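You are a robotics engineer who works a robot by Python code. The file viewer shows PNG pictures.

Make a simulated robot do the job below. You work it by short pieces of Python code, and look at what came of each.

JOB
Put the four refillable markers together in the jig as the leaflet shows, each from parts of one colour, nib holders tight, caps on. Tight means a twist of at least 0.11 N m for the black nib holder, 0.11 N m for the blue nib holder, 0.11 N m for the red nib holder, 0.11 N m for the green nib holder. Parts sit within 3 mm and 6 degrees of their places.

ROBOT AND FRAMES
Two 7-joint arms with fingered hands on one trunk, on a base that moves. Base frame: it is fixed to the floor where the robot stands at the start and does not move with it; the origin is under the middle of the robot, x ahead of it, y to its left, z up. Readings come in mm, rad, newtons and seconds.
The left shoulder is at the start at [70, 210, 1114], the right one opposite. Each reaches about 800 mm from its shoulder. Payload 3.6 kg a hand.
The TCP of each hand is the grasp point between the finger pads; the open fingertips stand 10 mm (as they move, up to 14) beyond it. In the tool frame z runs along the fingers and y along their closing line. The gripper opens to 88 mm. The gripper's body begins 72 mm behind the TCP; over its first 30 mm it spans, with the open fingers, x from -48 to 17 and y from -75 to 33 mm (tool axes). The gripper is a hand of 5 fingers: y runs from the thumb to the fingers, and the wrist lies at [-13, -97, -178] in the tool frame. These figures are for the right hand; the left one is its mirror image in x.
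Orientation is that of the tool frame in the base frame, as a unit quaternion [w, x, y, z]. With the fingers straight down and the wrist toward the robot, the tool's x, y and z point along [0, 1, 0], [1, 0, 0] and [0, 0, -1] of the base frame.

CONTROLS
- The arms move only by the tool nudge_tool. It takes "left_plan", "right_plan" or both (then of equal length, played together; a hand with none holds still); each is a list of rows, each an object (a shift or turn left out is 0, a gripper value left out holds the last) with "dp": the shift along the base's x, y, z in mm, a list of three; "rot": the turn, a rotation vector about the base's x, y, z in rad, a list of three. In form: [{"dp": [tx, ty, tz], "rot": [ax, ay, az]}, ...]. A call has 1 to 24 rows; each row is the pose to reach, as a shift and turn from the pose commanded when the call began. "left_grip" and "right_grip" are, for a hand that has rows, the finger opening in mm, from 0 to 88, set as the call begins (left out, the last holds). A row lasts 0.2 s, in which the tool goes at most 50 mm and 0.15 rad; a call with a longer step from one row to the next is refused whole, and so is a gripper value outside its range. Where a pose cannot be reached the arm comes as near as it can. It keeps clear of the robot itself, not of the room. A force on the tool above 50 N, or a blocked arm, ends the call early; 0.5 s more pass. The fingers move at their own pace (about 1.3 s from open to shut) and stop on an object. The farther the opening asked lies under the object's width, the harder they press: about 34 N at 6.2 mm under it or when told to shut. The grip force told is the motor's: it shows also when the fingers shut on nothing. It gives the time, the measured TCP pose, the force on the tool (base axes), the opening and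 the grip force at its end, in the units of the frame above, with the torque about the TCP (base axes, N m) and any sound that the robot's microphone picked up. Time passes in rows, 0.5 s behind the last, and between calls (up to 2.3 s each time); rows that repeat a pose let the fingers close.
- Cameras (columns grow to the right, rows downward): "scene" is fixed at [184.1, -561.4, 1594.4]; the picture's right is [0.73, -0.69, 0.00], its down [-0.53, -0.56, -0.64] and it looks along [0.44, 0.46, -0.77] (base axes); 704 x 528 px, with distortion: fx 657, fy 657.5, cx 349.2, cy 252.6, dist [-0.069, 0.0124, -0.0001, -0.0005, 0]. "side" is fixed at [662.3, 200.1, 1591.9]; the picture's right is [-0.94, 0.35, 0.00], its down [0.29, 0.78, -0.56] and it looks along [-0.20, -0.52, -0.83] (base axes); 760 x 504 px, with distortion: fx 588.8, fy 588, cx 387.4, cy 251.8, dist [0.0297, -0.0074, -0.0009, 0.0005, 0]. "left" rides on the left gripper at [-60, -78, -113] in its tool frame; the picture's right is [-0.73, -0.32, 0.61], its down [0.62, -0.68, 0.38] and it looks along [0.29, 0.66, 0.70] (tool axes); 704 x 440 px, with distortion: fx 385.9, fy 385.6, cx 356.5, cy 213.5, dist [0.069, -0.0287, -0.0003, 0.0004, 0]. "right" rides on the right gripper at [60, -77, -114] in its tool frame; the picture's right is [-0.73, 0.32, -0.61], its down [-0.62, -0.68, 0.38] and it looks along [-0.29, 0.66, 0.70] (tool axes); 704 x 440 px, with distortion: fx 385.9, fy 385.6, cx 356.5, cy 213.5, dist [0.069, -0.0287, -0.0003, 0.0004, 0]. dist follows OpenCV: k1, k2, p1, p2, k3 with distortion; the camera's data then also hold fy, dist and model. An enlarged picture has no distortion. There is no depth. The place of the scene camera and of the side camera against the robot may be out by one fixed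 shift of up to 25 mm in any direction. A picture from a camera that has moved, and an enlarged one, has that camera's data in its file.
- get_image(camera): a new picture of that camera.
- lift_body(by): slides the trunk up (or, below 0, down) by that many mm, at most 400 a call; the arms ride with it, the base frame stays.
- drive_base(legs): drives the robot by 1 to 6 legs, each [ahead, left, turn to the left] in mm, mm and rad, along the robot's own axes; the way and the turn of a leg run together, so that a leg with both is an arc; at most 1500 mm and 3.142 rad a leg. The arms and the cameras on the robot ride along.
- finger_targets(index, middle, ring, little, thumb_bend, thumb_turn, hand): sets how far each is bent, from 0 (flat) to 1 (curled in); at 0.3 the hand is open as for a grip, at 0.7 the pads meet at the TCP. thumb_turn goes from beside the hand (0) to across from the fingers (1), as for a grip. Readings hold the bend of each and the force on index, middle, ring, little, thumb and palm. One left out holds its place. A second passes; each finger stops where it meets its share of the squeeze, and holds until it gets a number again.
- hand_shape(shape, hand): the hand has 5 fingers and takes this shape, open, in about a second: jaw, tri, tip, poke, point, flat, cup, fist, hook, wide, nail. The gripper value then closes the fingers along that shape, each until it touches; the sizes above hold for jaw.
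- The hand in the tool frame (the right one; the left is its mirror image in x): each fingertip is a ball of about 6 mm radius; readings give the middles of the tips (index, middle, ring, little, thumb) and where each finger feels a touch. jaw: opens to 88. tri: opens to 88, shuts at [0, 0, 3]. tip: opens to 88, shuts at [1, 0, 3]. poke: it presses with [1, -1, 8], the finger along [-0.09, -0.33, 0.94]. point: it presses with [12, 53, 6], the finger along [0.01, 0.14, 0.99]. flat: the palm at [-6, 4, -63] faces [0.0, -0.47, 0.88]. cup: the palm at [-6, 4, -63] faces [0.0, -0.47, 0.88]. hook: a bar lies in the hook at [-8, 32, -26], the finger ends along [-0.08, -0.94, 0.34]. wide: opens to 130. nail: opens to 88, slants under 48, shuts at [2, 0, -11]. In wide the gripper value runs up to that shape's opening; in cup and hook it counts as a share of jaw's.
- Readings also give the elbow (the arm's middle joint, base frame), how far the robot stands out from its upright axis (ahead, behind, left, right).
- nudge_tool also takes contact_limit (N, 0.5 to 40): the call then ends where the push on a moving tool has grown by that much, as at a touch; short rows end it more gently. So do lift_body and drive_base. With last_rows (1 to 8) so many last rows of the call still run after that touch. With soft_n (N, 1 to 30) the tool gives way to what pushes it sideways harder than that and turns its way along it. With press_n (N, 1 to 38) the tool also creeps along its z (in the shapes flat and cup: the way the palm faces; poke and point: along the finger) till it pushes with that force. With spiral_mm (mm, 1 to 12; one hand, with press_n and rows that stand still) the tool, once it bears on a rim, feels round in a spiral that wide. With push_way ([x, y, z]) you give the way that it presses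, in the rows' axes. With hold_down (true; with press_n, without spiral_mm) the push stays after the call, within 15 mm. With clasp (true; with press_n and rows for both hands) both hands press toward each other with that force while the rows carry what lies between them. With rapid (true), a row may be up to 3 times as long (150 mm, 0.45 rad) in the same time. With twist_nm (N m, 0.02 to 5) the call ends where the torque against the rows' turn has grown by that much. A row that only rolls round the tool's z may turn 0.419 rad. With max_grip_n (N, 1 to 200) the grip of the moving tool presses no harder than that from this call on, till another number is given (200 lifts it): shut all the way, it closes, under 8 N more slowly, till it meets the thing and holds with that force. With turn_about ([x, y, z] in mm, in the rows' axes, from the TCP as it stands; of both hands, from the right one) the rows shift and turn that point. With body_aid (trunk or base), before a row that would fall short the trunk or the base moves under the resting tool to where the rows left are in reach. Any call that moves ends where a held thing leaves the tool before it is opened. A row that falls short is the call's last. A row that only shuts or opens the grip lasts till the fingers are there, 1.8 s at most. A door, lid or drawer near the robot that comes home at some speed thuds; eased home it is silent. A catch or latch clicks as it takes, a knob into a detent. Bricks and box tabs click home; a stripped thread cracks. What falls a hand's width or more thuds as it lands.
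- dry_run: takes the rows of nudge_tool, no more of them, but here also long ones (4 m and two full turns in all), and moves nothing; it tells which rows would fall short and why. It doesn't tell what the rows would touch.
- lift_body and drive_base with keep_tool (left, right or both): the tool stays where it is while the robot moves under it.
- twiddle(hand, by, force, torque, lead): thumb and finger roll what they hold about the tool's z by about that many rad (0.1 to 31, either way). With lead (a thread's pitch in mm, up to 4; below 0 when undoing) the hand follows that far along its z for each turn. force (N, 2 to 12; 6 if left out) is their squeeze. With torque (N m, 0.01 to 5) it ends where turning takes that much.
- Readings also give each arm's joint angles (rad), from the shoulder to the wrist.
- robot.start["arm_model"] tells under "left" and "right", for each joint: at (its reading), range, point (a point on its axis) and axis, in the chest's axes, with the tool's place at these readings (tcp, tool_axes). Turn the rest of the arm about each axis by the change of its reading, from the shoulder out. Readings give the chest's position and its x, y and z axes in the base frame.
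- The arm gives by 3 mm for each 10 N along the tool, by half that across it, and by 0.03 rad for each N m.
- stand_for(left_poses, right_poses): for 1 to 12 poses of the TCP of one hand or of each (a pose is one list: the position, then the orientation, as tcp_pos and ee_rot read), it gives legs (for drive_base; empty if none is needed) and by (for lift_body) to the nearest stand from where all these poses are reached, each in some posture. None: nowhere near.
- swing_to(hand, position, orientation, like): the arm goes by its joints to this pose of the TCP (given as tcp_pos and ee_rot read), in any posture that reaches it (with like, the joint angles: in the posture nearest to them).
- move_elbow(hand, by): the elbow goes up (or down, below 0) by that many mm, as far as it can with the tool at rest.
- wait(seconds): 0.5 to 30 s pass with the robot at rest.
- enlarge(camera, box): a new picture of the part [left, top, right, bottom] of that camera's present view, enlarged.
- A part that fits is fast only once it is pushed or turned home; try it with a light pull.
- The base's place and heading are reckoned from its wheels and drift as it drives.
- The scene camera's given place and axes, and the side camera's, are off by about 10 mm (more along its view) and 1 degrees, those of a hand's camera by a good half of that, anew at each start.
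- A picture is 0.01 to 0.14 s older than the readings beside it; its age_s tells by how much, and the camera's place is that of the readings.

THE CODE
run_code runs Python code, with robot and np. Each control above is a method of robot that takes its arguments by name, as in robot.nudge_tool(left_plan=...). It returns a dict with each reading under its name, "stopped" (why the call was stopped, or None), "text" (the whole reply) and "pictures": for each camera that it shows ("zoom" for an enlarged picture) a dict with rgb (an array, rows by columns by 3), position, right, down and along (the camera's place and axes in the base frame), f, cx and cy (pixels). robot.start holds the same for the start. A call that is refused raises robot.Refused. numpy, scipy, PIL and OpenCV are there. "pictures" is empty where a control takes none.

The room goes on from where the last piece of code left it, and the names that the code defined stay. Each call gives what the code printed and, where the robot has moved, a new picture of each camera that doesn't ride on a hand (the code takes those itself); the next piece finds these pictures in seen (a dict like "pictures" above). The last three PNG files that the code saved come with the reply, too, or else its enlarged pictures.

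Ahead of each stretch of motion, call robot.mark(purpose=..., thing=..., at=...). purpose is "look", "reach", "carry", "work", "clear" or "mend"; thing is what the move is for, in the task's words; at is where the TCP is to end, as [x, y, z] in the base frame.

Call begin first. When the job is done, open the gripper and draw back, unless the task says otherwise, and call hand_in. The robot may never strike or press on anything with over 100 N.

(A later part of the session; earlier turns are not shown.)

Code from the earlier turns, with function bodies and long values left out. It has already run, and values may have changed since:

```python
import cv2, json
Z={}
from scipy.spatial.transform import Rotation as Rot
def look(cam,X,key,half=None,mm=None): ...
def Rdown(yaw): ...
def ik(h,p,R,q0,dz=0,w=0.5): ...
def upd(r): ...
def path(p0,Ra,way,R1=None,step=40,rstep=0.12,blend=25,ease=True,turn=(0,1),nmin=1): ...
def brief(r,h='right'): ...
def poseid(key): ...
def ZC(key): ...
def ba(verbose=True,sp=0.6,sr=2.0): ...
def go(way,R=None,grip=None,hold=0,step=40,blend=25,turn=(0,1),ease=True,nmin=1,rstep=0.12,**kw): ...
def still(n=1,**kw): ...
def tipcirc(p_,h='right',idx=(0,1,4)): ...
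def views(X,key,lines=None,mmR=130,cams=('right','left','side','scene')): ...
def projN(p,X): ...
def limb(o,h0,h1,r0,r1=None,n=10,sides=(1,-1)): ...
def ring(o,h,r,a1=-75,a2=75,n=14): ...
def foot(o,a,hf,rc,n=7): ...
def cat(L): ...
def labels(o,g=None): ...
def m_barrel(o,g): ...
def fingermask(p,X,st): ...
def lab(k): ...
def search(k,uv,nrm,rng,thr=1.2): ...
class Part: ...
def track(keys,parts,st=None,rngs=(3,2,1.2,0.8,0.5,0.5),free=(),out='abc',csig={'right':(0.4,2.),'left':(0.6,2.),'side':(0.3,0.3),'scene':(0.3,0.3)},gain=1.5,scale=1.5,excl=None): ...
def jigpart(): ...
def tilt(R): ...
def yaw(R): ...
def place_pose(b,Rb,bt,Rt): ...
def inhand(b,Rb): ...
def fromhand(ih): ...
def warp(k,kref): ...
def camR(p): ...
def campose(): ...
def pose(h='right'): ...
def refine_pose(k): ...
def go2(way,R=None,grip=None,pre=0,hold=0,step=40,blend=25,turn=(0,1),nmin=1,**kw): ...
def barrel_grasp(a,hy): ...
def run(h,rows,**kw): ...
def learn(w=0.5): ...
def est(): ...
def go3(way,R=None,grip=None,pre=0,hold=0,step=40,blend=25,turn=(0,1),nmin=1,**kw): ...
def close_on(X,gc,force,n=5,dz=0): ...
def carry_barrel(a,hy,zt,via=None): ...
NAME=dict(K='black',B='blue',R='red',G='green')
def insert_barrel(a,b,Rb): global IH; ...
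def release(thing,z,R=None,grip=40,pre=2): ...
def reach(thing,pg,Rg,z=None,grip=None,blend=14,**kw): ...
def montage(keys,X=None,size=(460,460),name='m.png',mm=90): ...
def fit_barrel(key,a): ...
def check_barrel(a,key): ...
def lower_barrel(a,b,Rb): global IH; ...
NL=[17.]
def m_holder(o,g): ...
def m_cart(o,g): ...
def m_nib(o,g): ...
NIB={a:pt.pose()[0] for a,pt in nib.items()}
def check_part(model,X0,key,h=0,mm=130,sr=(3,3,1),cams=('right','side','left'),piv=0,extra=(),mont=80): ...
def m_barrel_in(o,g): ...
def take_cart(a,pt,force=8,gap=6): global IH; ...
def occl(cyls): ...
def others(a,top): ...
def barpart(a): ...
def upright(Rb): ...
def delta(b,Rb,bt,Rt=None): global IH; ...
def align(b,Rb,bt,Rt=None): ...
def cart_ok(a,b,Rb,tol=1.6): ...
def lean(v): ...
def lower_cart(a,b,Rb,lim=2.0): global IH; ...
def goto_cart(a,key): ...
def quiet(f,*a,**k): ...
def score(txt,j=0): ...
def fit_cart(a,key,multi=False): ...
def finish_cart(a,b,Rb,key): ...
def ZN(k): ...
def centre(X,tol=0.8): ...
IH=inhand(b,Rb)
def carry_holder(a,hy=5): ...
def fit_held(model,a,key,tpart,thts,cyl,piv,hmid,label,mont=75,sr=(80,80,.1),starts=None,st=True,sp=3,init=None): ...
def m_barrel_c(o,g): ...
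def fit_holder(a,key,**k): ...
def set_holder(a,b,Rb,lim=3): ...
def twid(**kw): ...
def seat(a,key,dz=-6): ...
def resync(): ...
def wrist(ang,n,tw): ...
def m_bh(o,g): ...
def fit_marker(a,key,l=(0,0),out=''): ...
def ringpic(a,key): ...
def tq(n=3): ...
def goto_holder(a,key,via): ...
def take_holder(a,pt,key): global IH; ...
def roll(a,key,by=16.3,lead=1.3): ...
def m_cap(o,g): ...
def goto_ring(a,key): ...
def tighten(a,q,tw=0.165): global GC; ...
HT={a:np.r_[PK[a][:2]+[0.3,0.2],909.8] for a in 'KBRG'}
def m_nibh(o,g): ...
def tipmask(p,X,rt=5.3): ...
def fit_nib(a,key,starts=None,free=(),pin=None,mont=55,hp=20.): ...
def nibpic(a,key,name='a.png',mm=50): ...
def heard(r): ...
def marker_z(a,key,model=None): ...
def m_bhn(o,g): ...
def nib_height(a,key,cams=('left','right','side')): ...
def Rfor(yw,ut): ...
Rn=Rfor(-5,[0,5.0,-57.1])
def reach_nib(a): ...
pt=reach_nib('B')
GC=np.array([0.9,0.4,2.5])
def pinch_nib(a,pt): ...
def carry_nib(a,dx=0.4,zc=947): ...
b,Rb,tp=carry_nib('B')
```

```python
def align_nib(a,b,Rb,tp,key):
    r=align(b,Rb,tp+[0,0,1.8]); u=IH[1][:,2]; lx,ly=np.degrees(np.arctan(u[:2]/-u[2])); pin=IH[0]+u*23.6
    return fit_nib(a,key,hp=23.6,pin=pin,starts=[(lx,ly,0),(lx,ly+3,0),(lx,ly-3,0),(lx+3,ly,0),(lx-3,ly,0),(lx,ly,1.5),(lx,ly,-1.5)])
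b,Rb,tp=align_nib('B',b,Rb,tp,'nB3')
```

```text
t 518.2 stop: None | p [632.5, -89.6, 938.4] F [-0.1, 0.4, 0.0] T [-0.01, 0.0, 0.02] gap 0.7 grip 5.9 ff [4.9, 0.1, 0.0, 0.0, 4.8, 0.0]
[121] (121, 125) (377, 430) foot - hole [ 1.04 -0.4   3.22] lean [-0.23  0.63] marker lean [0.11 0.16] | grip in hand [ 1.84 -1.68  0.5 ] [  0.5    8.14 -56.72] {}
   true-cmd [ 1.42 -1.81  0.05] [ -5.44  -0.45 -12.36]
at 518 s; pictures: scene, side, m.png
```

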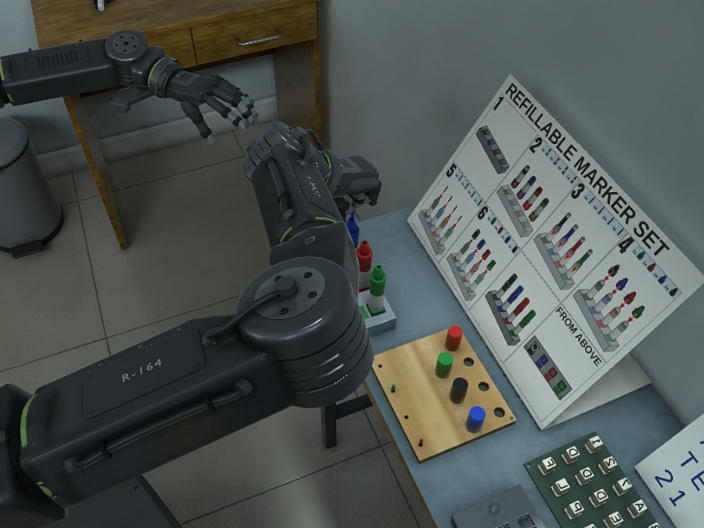

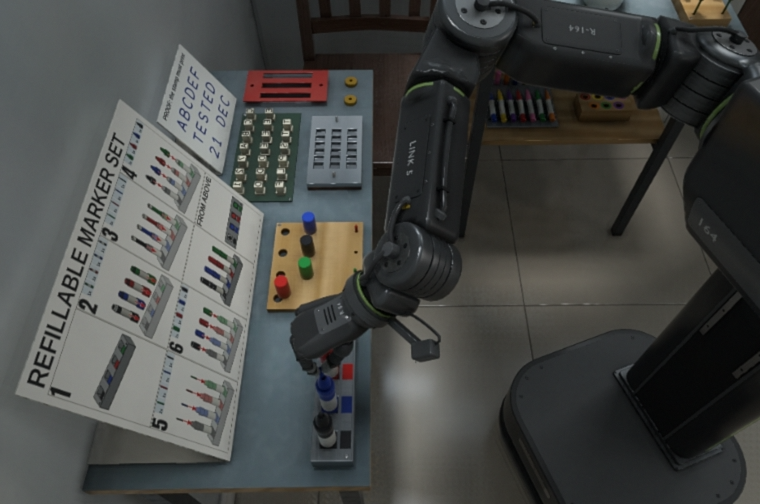

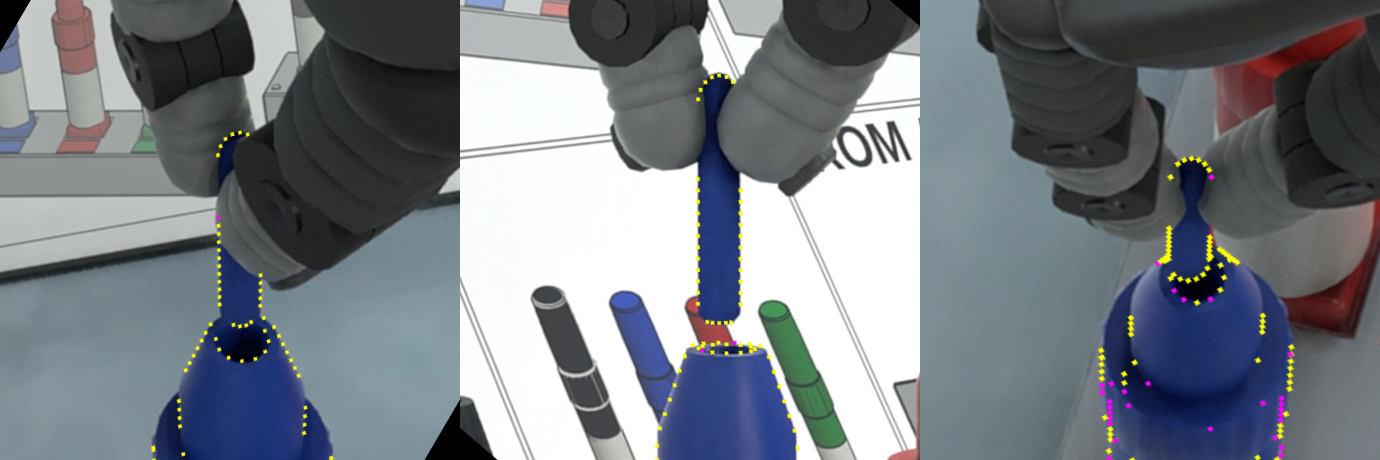

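```python
def insert_nib(a,b,tp,extra=2.0,lim=4.5,**kw):
    d=tp-b; h=-d[2]; p0=pose()[0]; D=h+17.9
    robot.mark(purpose='work',thing=NAME[a]+' nib',at=(p0+[d[0],d[1],-D]).tolist())
    zs=[max(0.2,h-2),max(0.8,h-0.8)]+[h+z for z in (0.6,2,4.5,7.5,10.5,13,15,16,17,17.8,18.5,19.2)]+[D+extra]
    r=run('right',[{'dp':[d[0],d[1],-z]} for z in zs],contact_limit=lim,**kw); print(heard(r),'moved',pose()[0]-p0,'planned',D,r['right_fingertips'][0],r['right_fingertips'][4])
    nibpic(a,'n%s4'%a); return r
r=insert_nib('B',b,tp)
```

```text
t 521.5 stop: None | p [631.0, -88.9, 916.3] F [0.3, -0.1, 2.8] T [0.04, 0.03, -0.01] gap 0.7 grip 6.0 ff [5.8, 0.1, 0.0, 0.1, 5.6, 0.0]
['heard: snap'] moved [ -1.86   0.38 -20.84] planned 21.12358228437497 [2.1, 5.2, 3.8] [1.2, -7.8, 1.9]
at 522 s; pictures: scene, side, a.png
```

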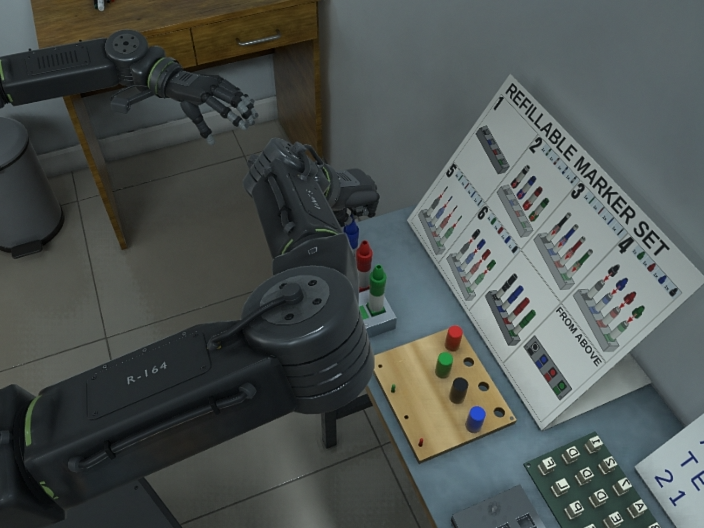

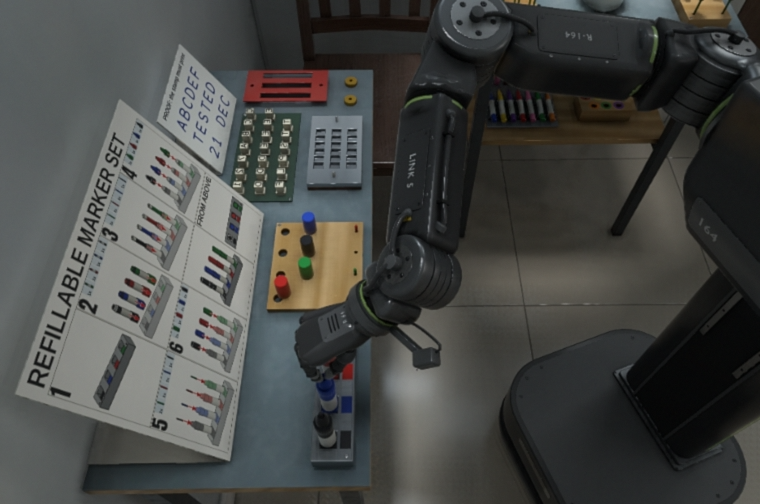

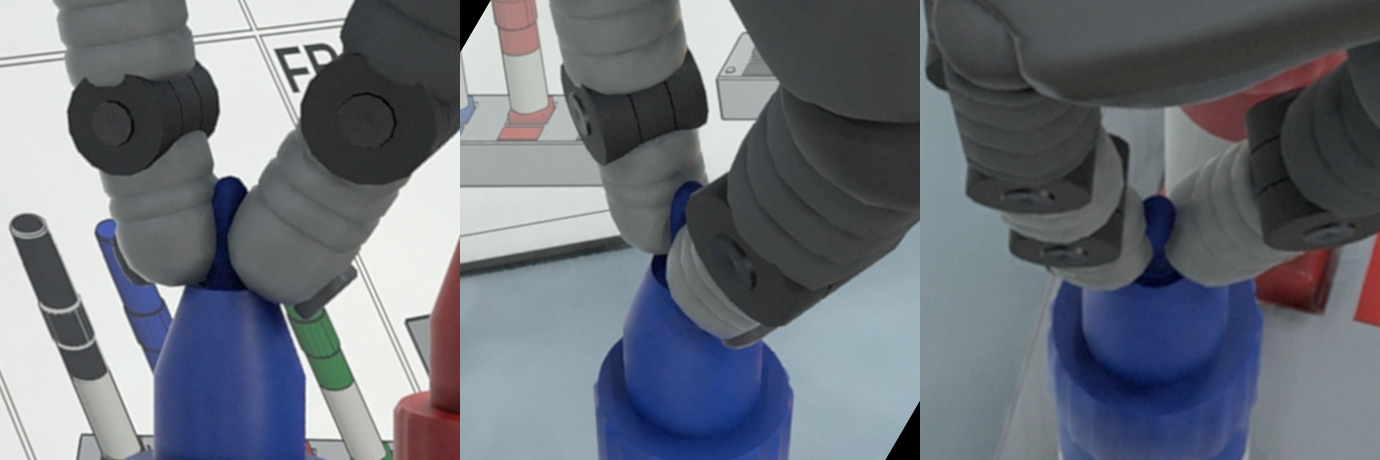

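```python
r=run('right',[{'dp':[0,0,z]} for z in (1.5,3,4.2)]); print(heard(r))
q=marker_z('B','nB6z'); nibpic('B','nB6')
```

```text
t 522.6 stop: None | p [632.1, -89.9, 918.2] F [0.3, -0.2, -1.1] T [0.05, 0.05, 0.0] gap 0.6 grip 6.3 ff [5.0, 0.1, 0.1, 0.0, 5.1, 0.0]
[]
    (175, 211) foot - pocket [  0.59   0.36 -23.48] lean [-0.15 -0.34]
at 523 s; pictures: scene, side, a.png
```

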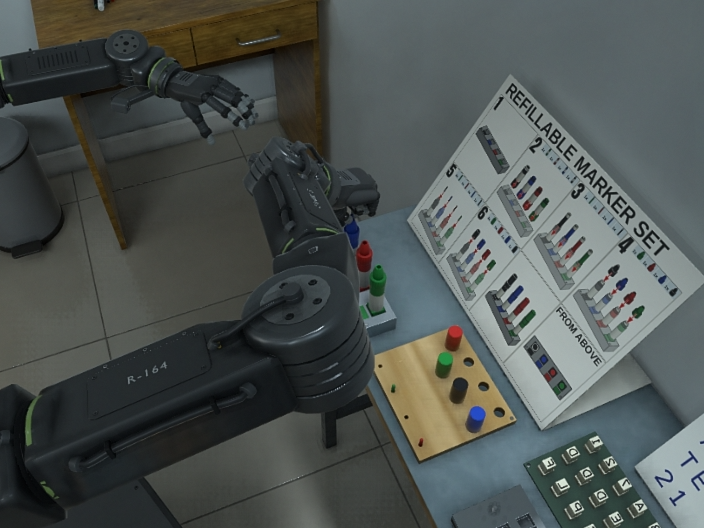

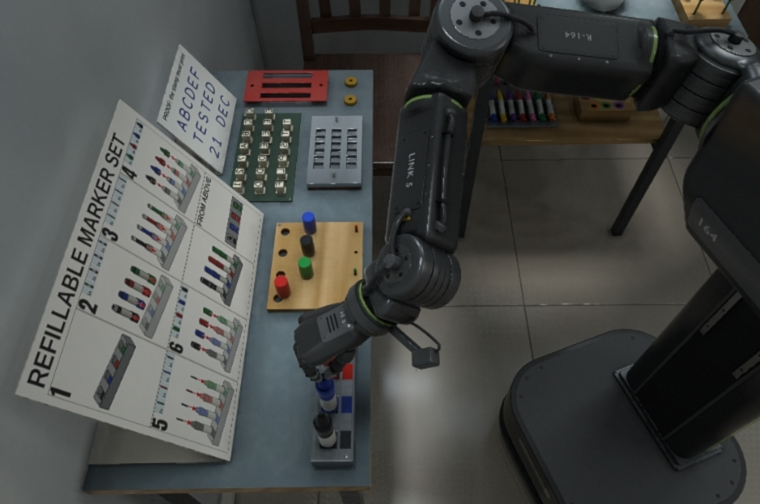

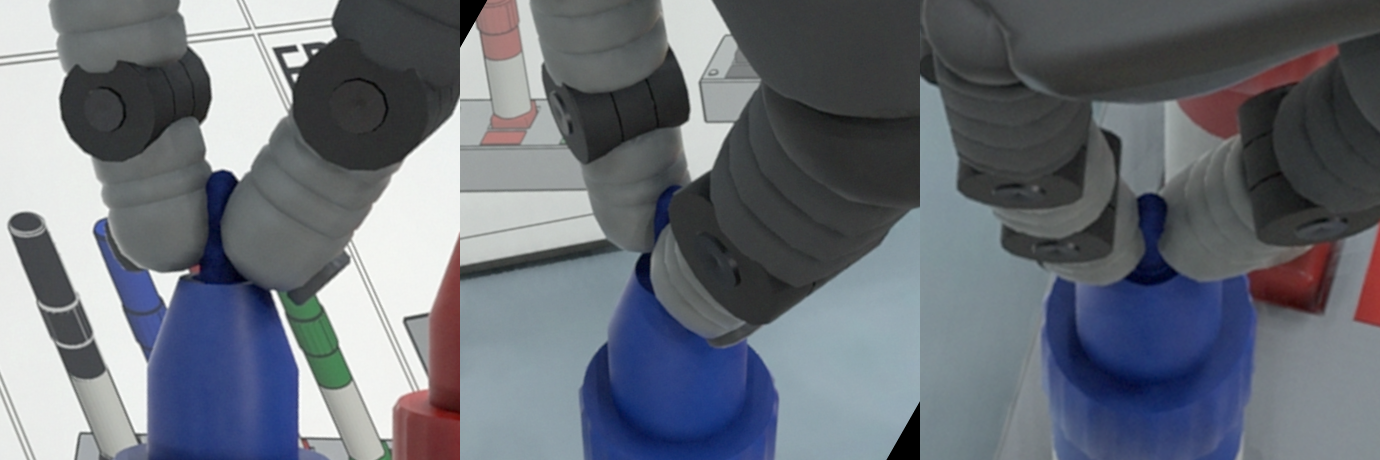

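```python
Rn=Rfor(-5,[0,6.8,-56.9]); GC=np.array([0.7,-0.4,2.3])
r=release('blue nib',940,Rn,grip=16,pre=2); print(heard(r))
nib_height('B','nB7'); import shutil; shutil.copy('m.png','a.png')
pt=reach_nib('R')
```

```text
t 524.6 stop: None | p [630.5, -88.4, 940.7] F [0.3, -0.2, 0.7] T [-0.01, 0.01, 0.02] gap 14.6 grip 0.0 ff [0.0, 0.0, 0.0, 0.0, 0.0, 0.1]
   rows 3 err [0.01 1.71 0.39] rot err mrad [-0.1  -1.17  1.53]
[]
    B (428, 490) nib stands out 11.49 foot - pocket [  0.32  -0.21 -23.84] lean [0.18 0.24]
t 528.4 stop: None | p [495.7, -367.0, 807.5] F [0.1, 0.7, -0.2] T [0.03, 0.0, -0.01] gap 14.5 grip 0.1 ff [0.0, 0.0, 0.0, 0.1, 0.0, 0.0]
   rows 13 err [-0.48 -1.32  0.99] rot err mrad [ 2.48 -1.55  2.67]
inliers {('R_nR0', 0): '27/27', ('si_nR0', 0): '29/29', ('L_nR0', 0): '26/29'}
cam nuis {'left': [0.0, 0.3, 0.1, -2.0, -0.1, 1.3], 'right': [-0.0, -0.1, 0.1, 0.1, -0.0, 0.0], 'side': [0.1, 0.1, 0.0, -0.1, 0.1, -0.0]}
part in hand [ 1.86 -0.28  3.17] wanted [ 0.7 -0.4  2.3]
   true-cmd [ 0.61 -2.91  0.88] [-0.67 -3.56 -8.8 ]
at 528 s; pictures: scene, side, a.png, m.png
```

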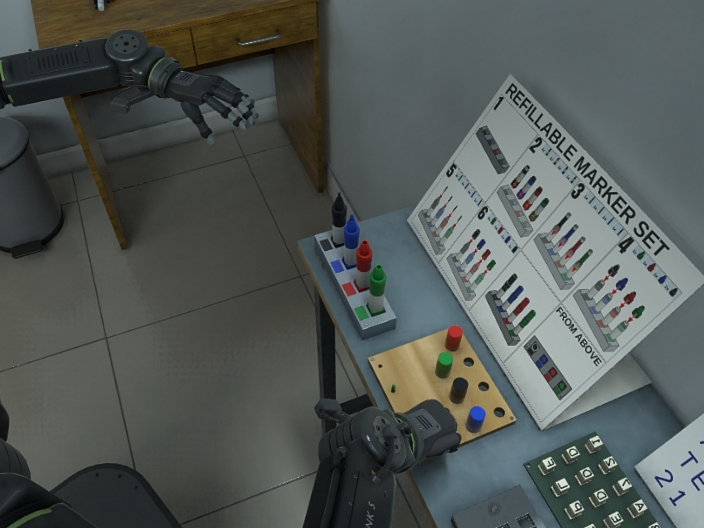

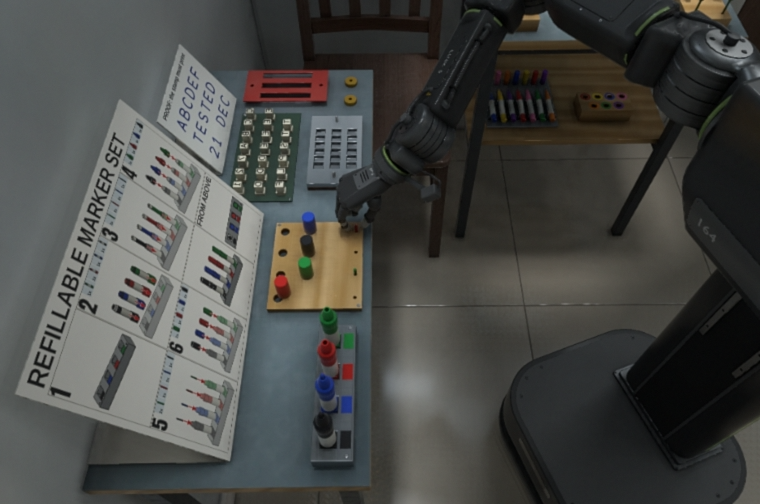

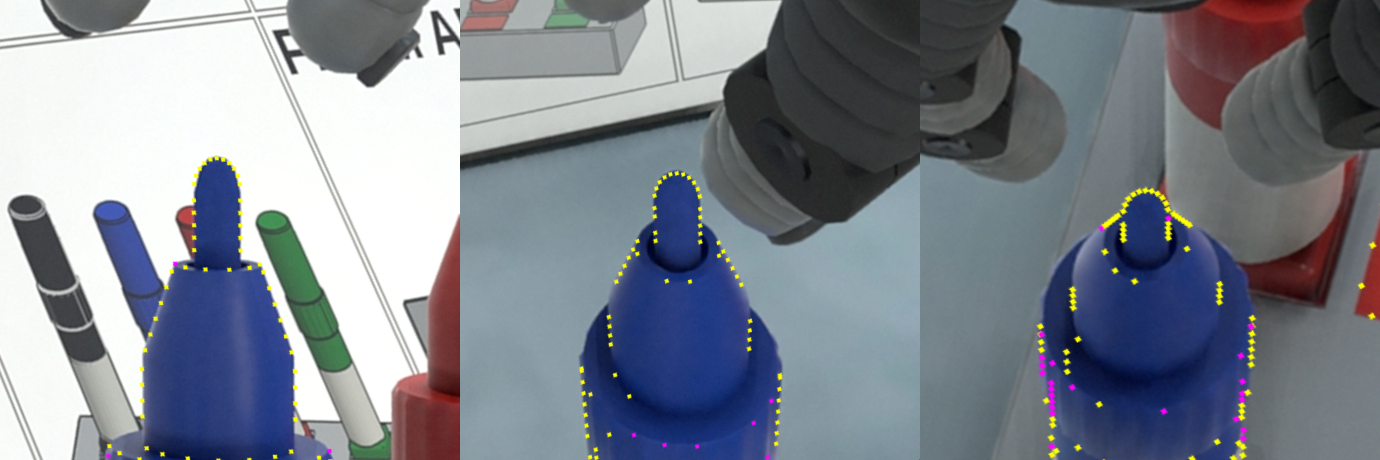

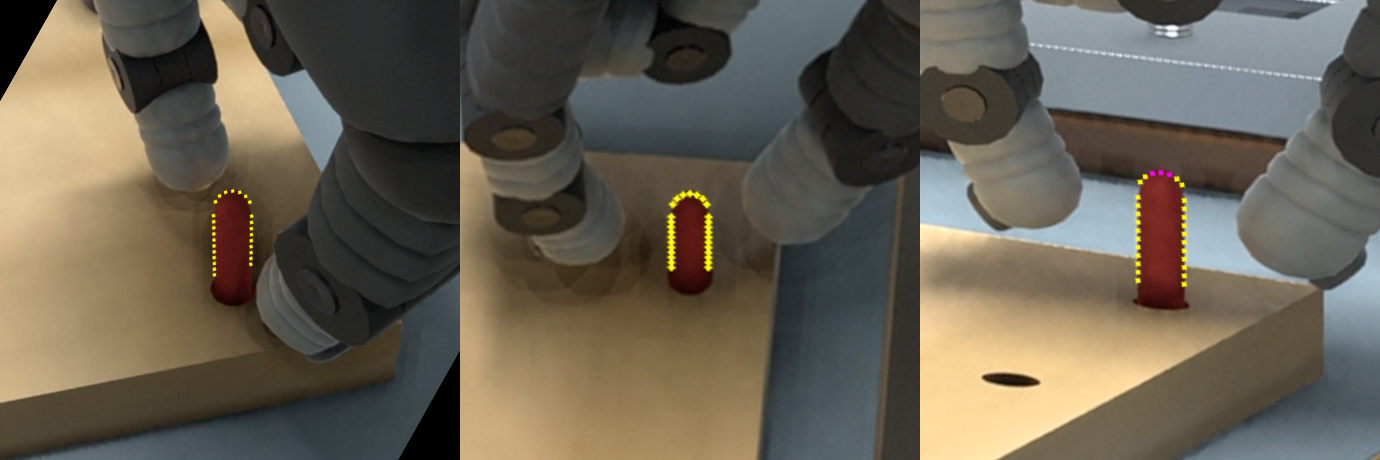

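```python
GC=np.array([0.9,-0.3,2.2]); r=pinch_nib('R',pt)
```

```text
centring [ 0.22  0.95 -0.46]
t 530.0 stop: None | p [496.1, -366.5, 807.7] F [1.0, 0.6, -0.4] T [-0.02, 0.05, 0.0] gap 0.0 grip 2.5 ff [2.9, 0.0, 0.0, 0.0, 3.0, 0.1]
[0.2, 5.2, 4.3] [0.2, -7.2, 3.0] [[2.1, 1.9, 3.5], None, None, None, [1.5, -2.3, 3.0]]
at 530 s; pictures: scene, side, a.png
```

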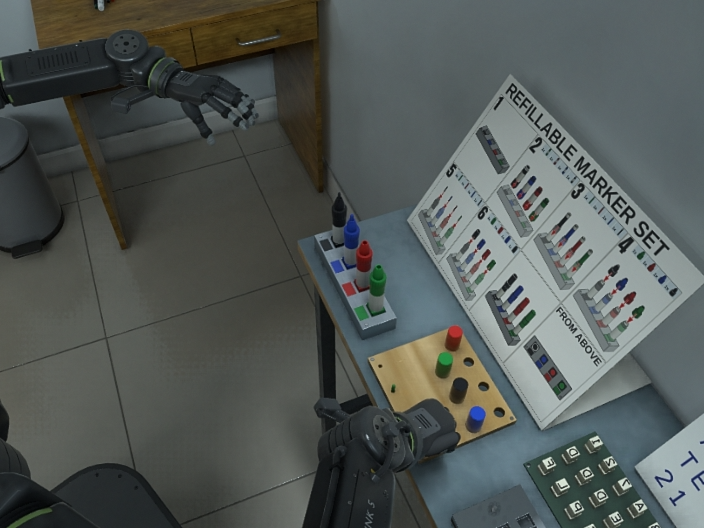

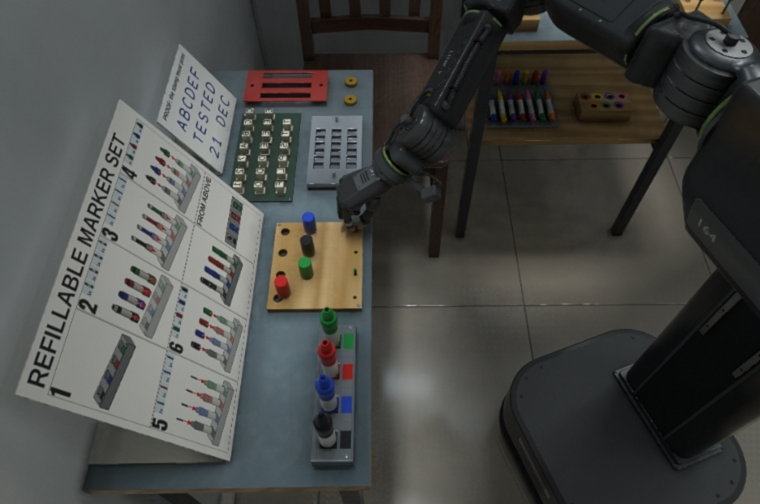

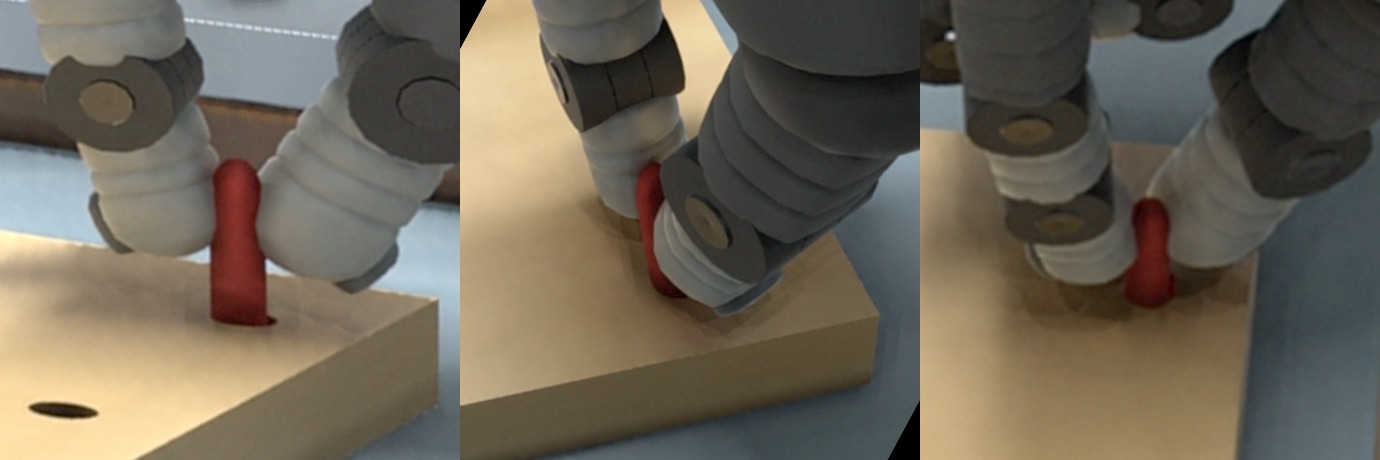

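```python
def nib_in_hole(a,key):
    X=NIB[a]-[0,0,6]; ks=[look('right',X,key,mm=100),look('left',X,key),look('side',X,key)]
    def m_(o,g):
        X,T,V=m_nibh(o,g); r=g['Nr']; return cat([limb(o,13.5,25,r,n=12),(X[-9:],T[-9:],V[-9:])])
    best=None
    for l in [(0,0),(0,4),(0,-4),(4,0),(-4,0),(3,3),(-3,3)]:
        q=Part(m_,NIB[a]-[0,0,29.1],lean(l),sp=(.5,.5,1),sr=(80,80,.1),piv=0); g,t=quiet(track,ks,[q],st=None,out='',excl=lambda k,pp,XX,j,ps: tipmask(pp,XX,4.5),rngs=(1.5,1,.7,.5,.5)); s=score(t)
        if best is None or s[0]>best[0][0]: best=(s,q,track.nu,track.ims)
    s,q,track.nu,track.ims=best; refine_pose(ks[0]); montage(ks,X,mm=50); p,R=pose(); b,Rb=q.pose()
    print(s,'foot',b-NIB[a],'lean',Rb[:2,2]*57.3,'in hand',R.T@(q.at(23.6)-p),R.T@Rb[:,2]*57.3); return q
q=nib_in_hole('R','nR1b')
```

```text
(52, 64) foot [  0.24   0.1  -28.64] lean [0.68 2.75] in hand [ 2.05 -2.79  2.58] [  2.89   7.39 -56.75]
at 530 s; pictures: m.png
```

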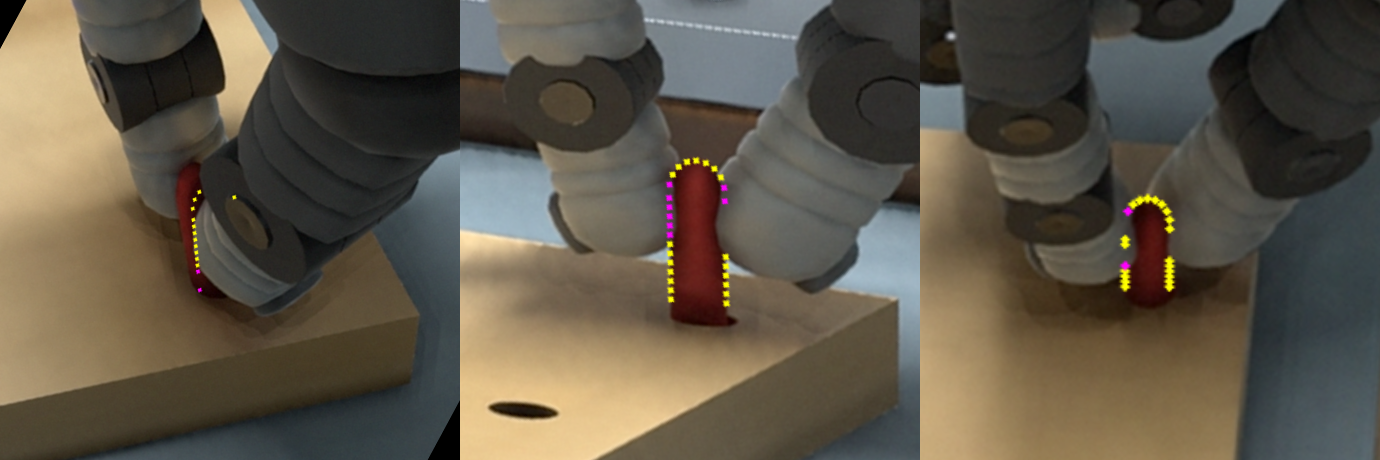

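```python
p,R=pose(); robot.mark(purpose='mend',thing='red nib',at=(p+[0,1.3,0]).tolist())
r=run('right',[{'dp':[0,0,0]},{'dp':[0,0.6,0]},{'dp':[0,1.3,0]}],right_grip=12)
q=nib_in_hole('R','nR1c')
```

```text
t 531.8 stop: None | p [494.7, -366.3, 806.8] F [-0.4, 0.2, 0.2] T [-0.03, 0.0, 0.02] gap 12.3 grip 0.0 ff [0.1, 0.0, 0.1, 0.1, 0.1, 0.1]
(95, 98) foot [  0.28  -0.04 -27.97] lean [ 0.28 -0.19] in hand [-1.36  0.8   1.48] [ -0.01   7.13 -56.86]
at 532 s; pictures: scene, side, m.png
```

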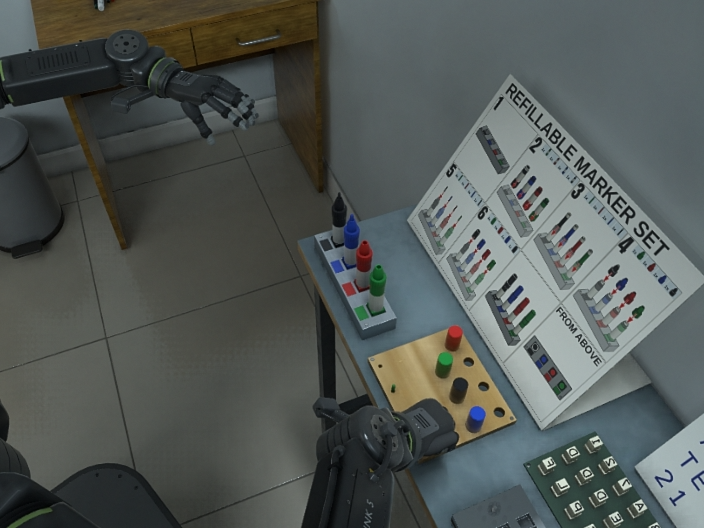

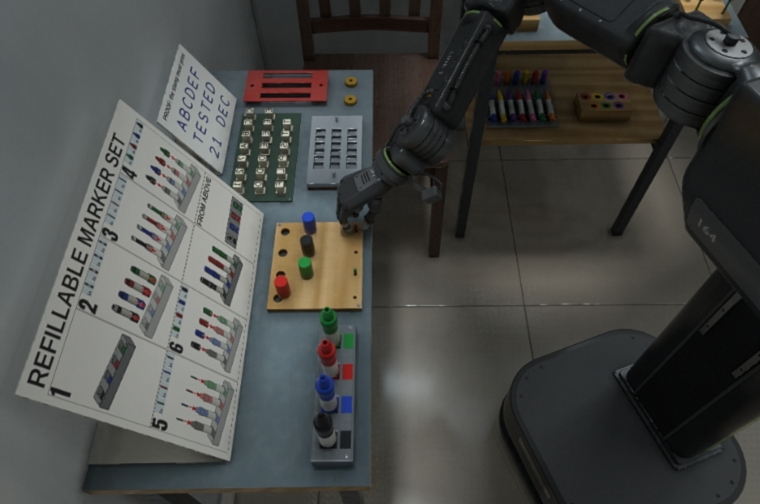

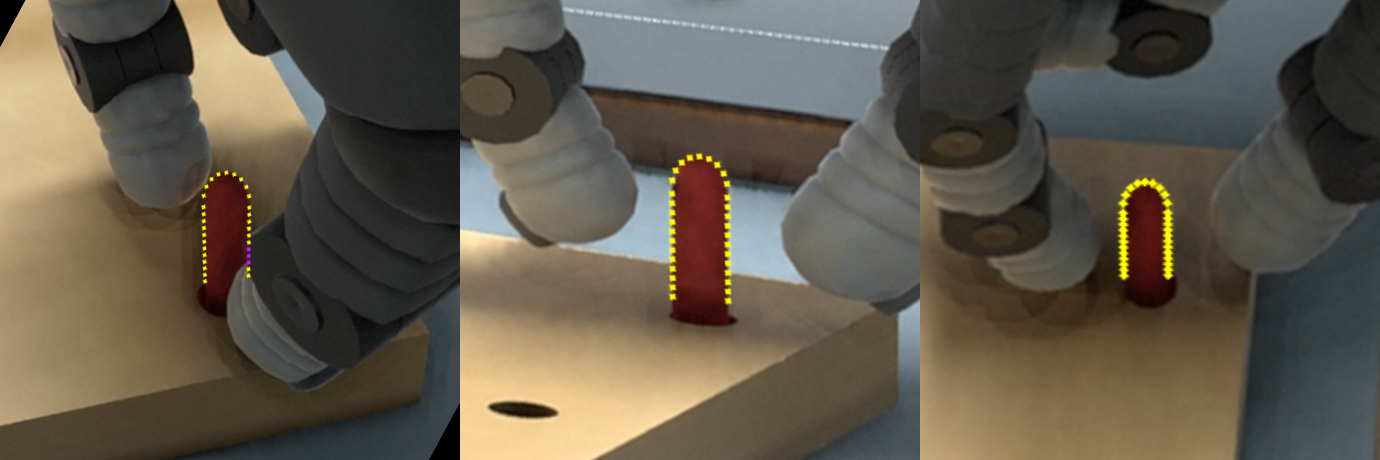

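```python
GC=np.array([0.2,-0.2,1.8])
p,R=pose(); d=q.at(23.6)-(p+R@GC); print(d)
r=run('right',[{'dp':(d*.6).tolist()},{'dp':d.tolist()}])
q=nib_in_hole('R','nR1d')
```

```text
[ 0.81 -1.64  0.43]
t 532.7 stop: None | p [494.9, -366.5, 806.6] F [0.4, 0.0, 0.6] T [-0.02, -0.04, 0.02] gap 12.2 grip 0.1 ff [0.0, 0.0, 0.0, 0.0, 0.0, 0.0]
(97, 98) foot [  0.14  -0.31 -28.3 ] lean [ 0.17 -0.98] in hand [-1.16  0.71  2.31] [ -0.84   7.2  -56.84]
at 533 s; pictures: scene, side, m.png
```

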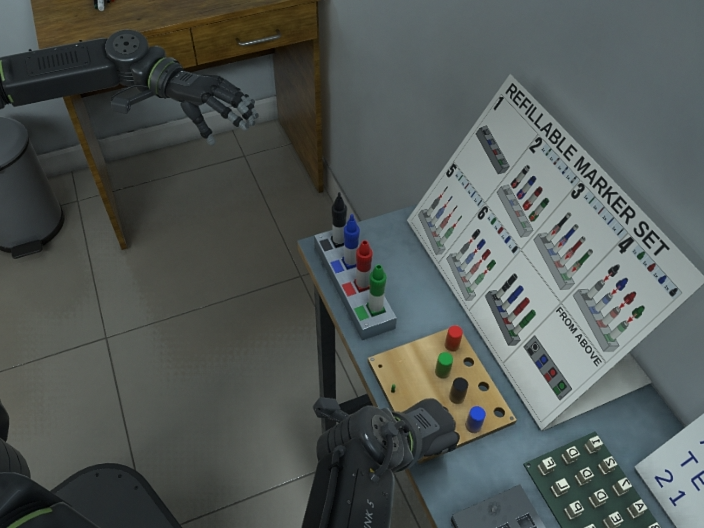

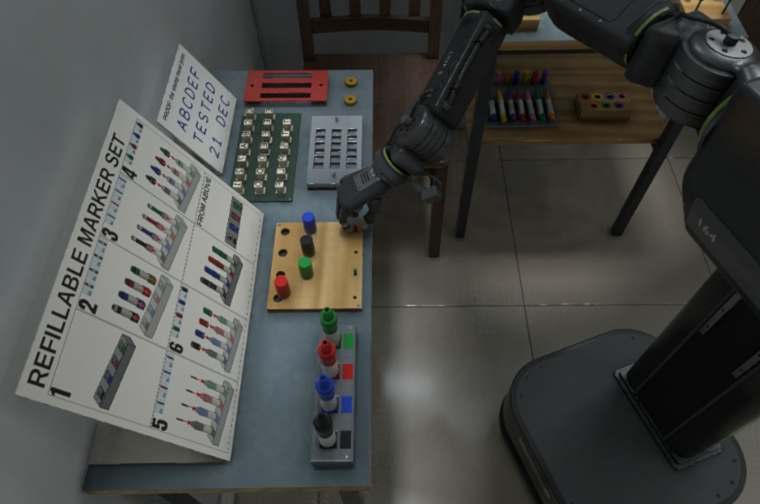

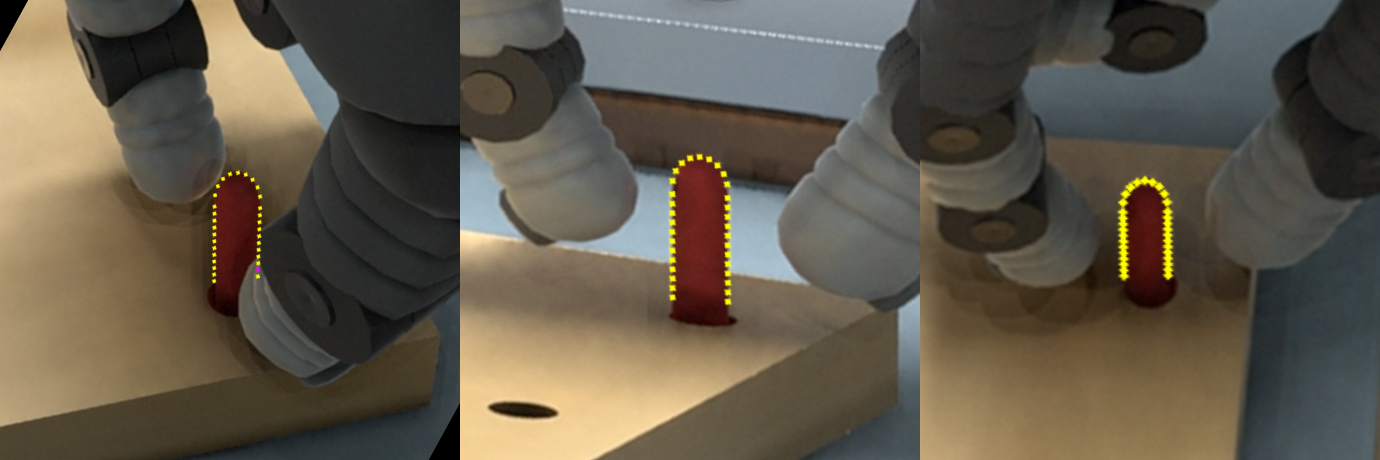

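```python
r=close_on(q.at(23.6),np.array([0.0,0.0,2.2]),6,n=5,dz=0); print(r['right_fingertips'][0],r['right_fingertips'][4],r.get('right_touch'))
q=nib_in_hole('R','nR1e')
```

```text
centring [ 0.62 -1.21  0.  ]
t 534.1 stop: None | p [497.0, -367.1, 807.6] F [-1.1, 0.4, 0.0] T [0.01, -0.03, 0.0] gap 0.0 grip 5.7 ff [6.9, 0.0, 0.0, 0.0, 7.2, 0.0]
[0.8, 5.0, 3.4] [-1.3, -7.0, 2.9] [[-0.4, 2.3, 3.3], None, None, None, [-0.1, -3.5, 3.4]]
(45, 57) foot [  0.05  -0.15 -29.72] lean [2.23 1.56] in hand [ 1.86 -2.05  3.  ] [  1.9    8.95 -56.56]
at 534 s; pictures: scene, side, m.png
```

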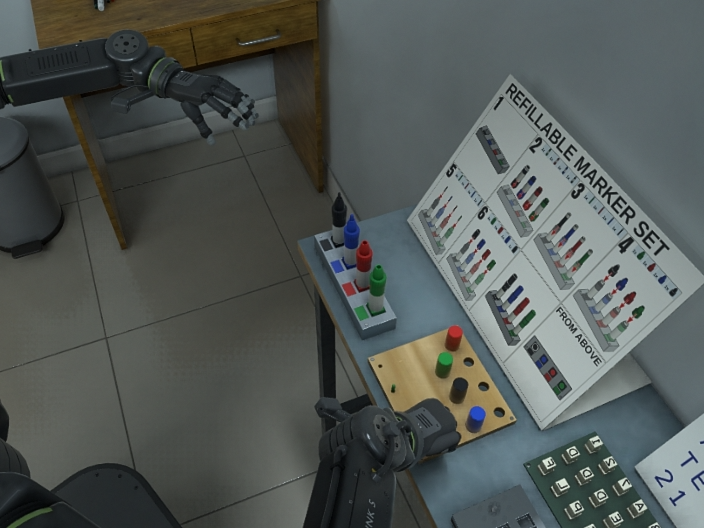

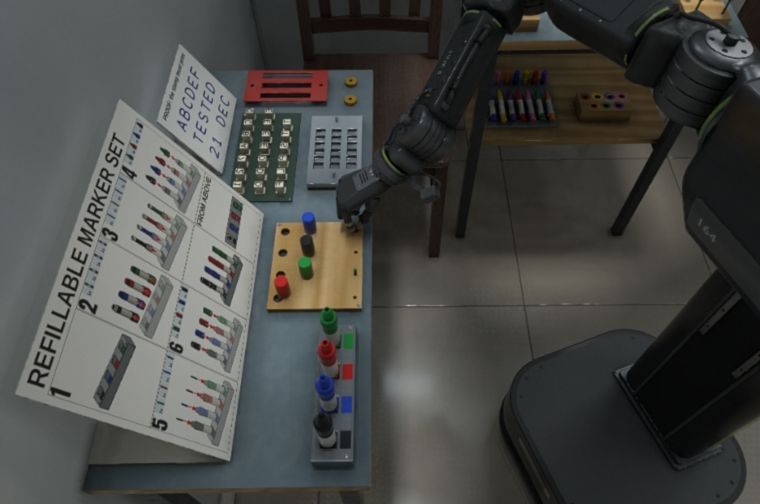

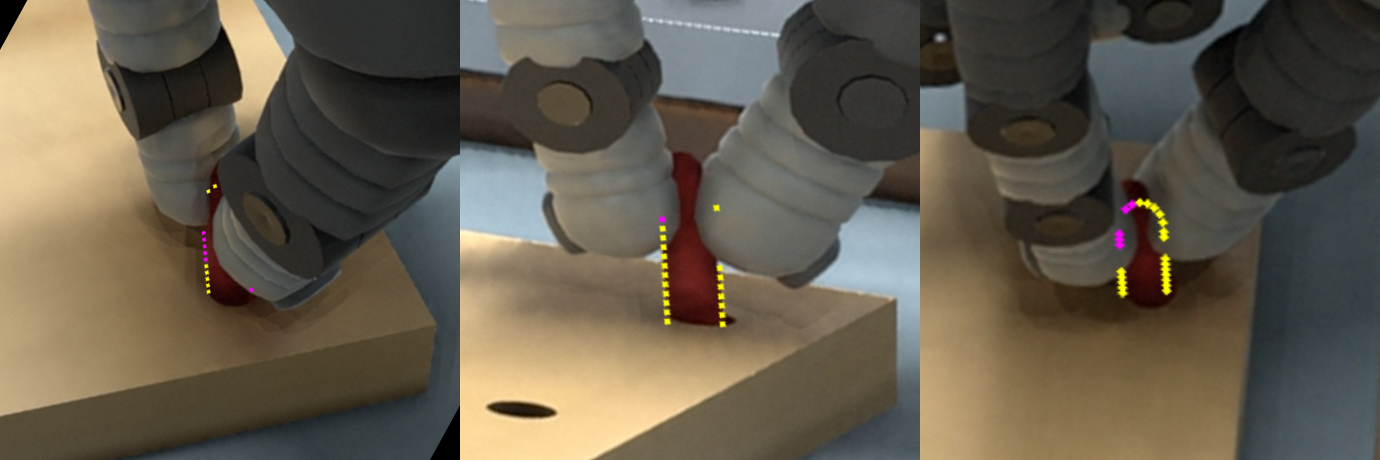

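```python
b,Rb,tp=carry_nib('R',dx=-1.0)
```

```text
t 538.5 stop: None | p [615.2, -129.5, 941.4] F [0.7, -0.4, 0.0] T [0.01, 0.0, 0.0] gap 0.0 grip 6.4 ff [6.5, 0.1, 0.0, 0.0, 6.6, 0.0]
15 [1.9, 5.7, 3.6] [0.8, -5.5, 2.8] [[1.7, 2.9, 4.8], None, None, None, [0.4, -2.4, 3.6]] []
[118] (118, 131) (374, 432) foot - hole [1.08 4.49 6.52] lean [ 1.78 -3.57] marker lean [0.17 0.02] | grip in hand [1.15 0.32 0.87] [ -3.17   8.82 -56.53] {}
   true-cmd [ 1.88 -0.66  0.6 ] [ 0.87 -1.9  -7.92]
at 539 s; pictures: scene, side, m.png
```

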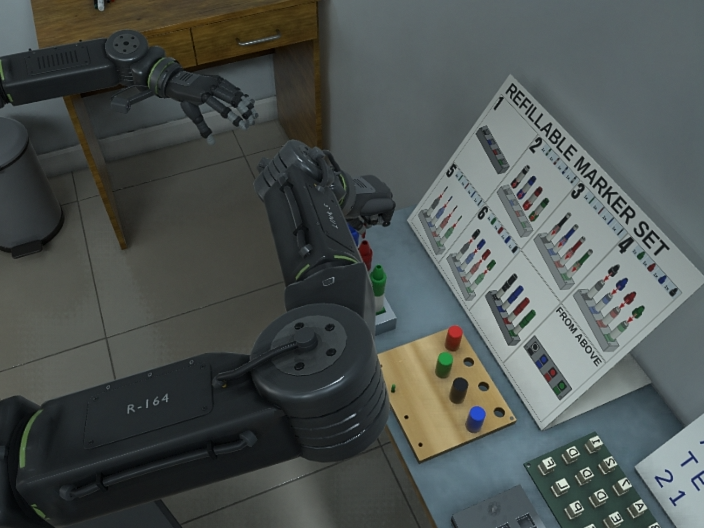

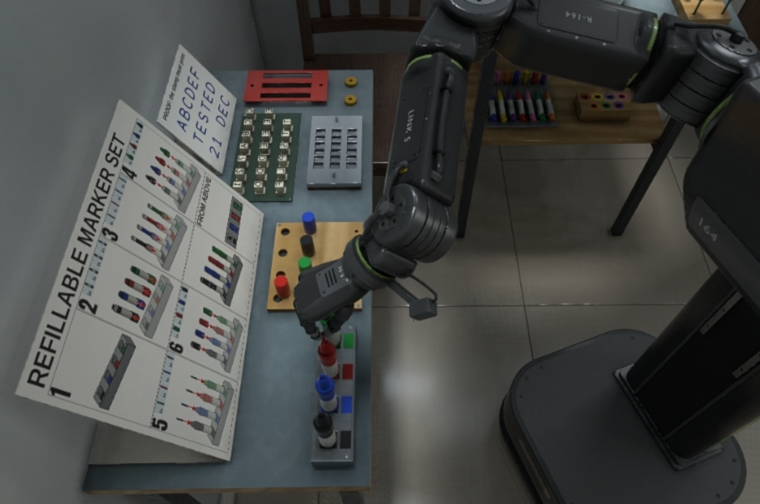

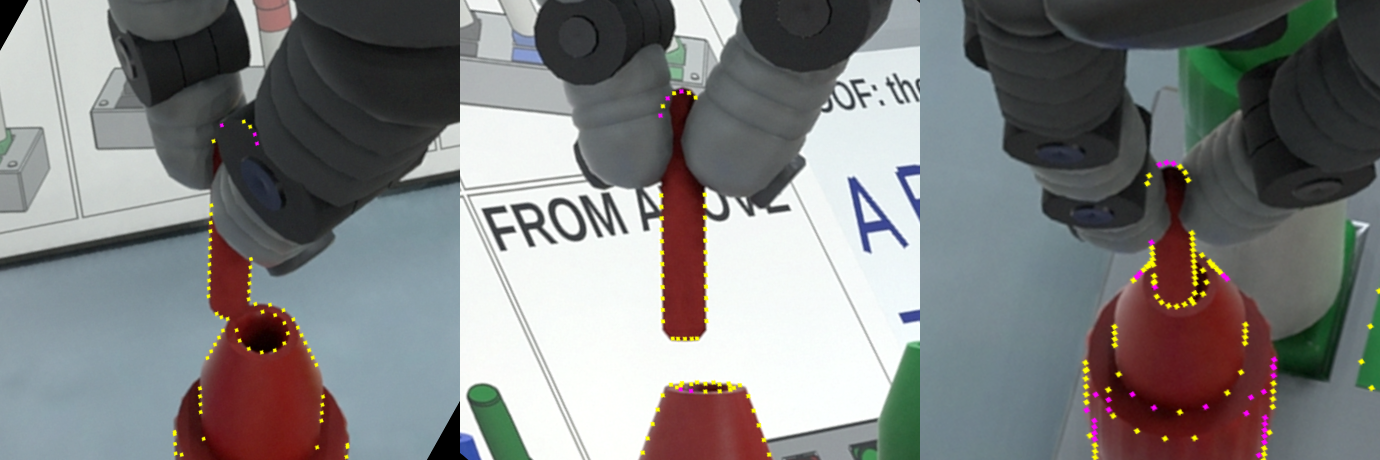

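```python
b,Rb,tp=align_nib('R',b,Rb,tp,'nR3')
```

```text
t 539.4 stop: None | p [613.8, -133.8, 935.8] F [0.7, 0.2, -0.4] T [-0.01, -0.02, 0.04] gap 0.0 grip 6.2 ff [6.3, 0.0, 0.0, 0.0, 6.4, 0.0]
[118] (118, 132) (387, 442) foot - hole [ 0.65 -0.01  2.17] lean [-2.23 -0.13] marker lean [0.14 0.13] | grip in hand [1.66 0.49 1.39] [ -3.35   6.76 -56.8 ] {}
   true-cmd [ 1.23 -1.01  1.47] [ 3.31 -4.98 -8.26]
at 539 s; pictures: scene, side, m.png
```

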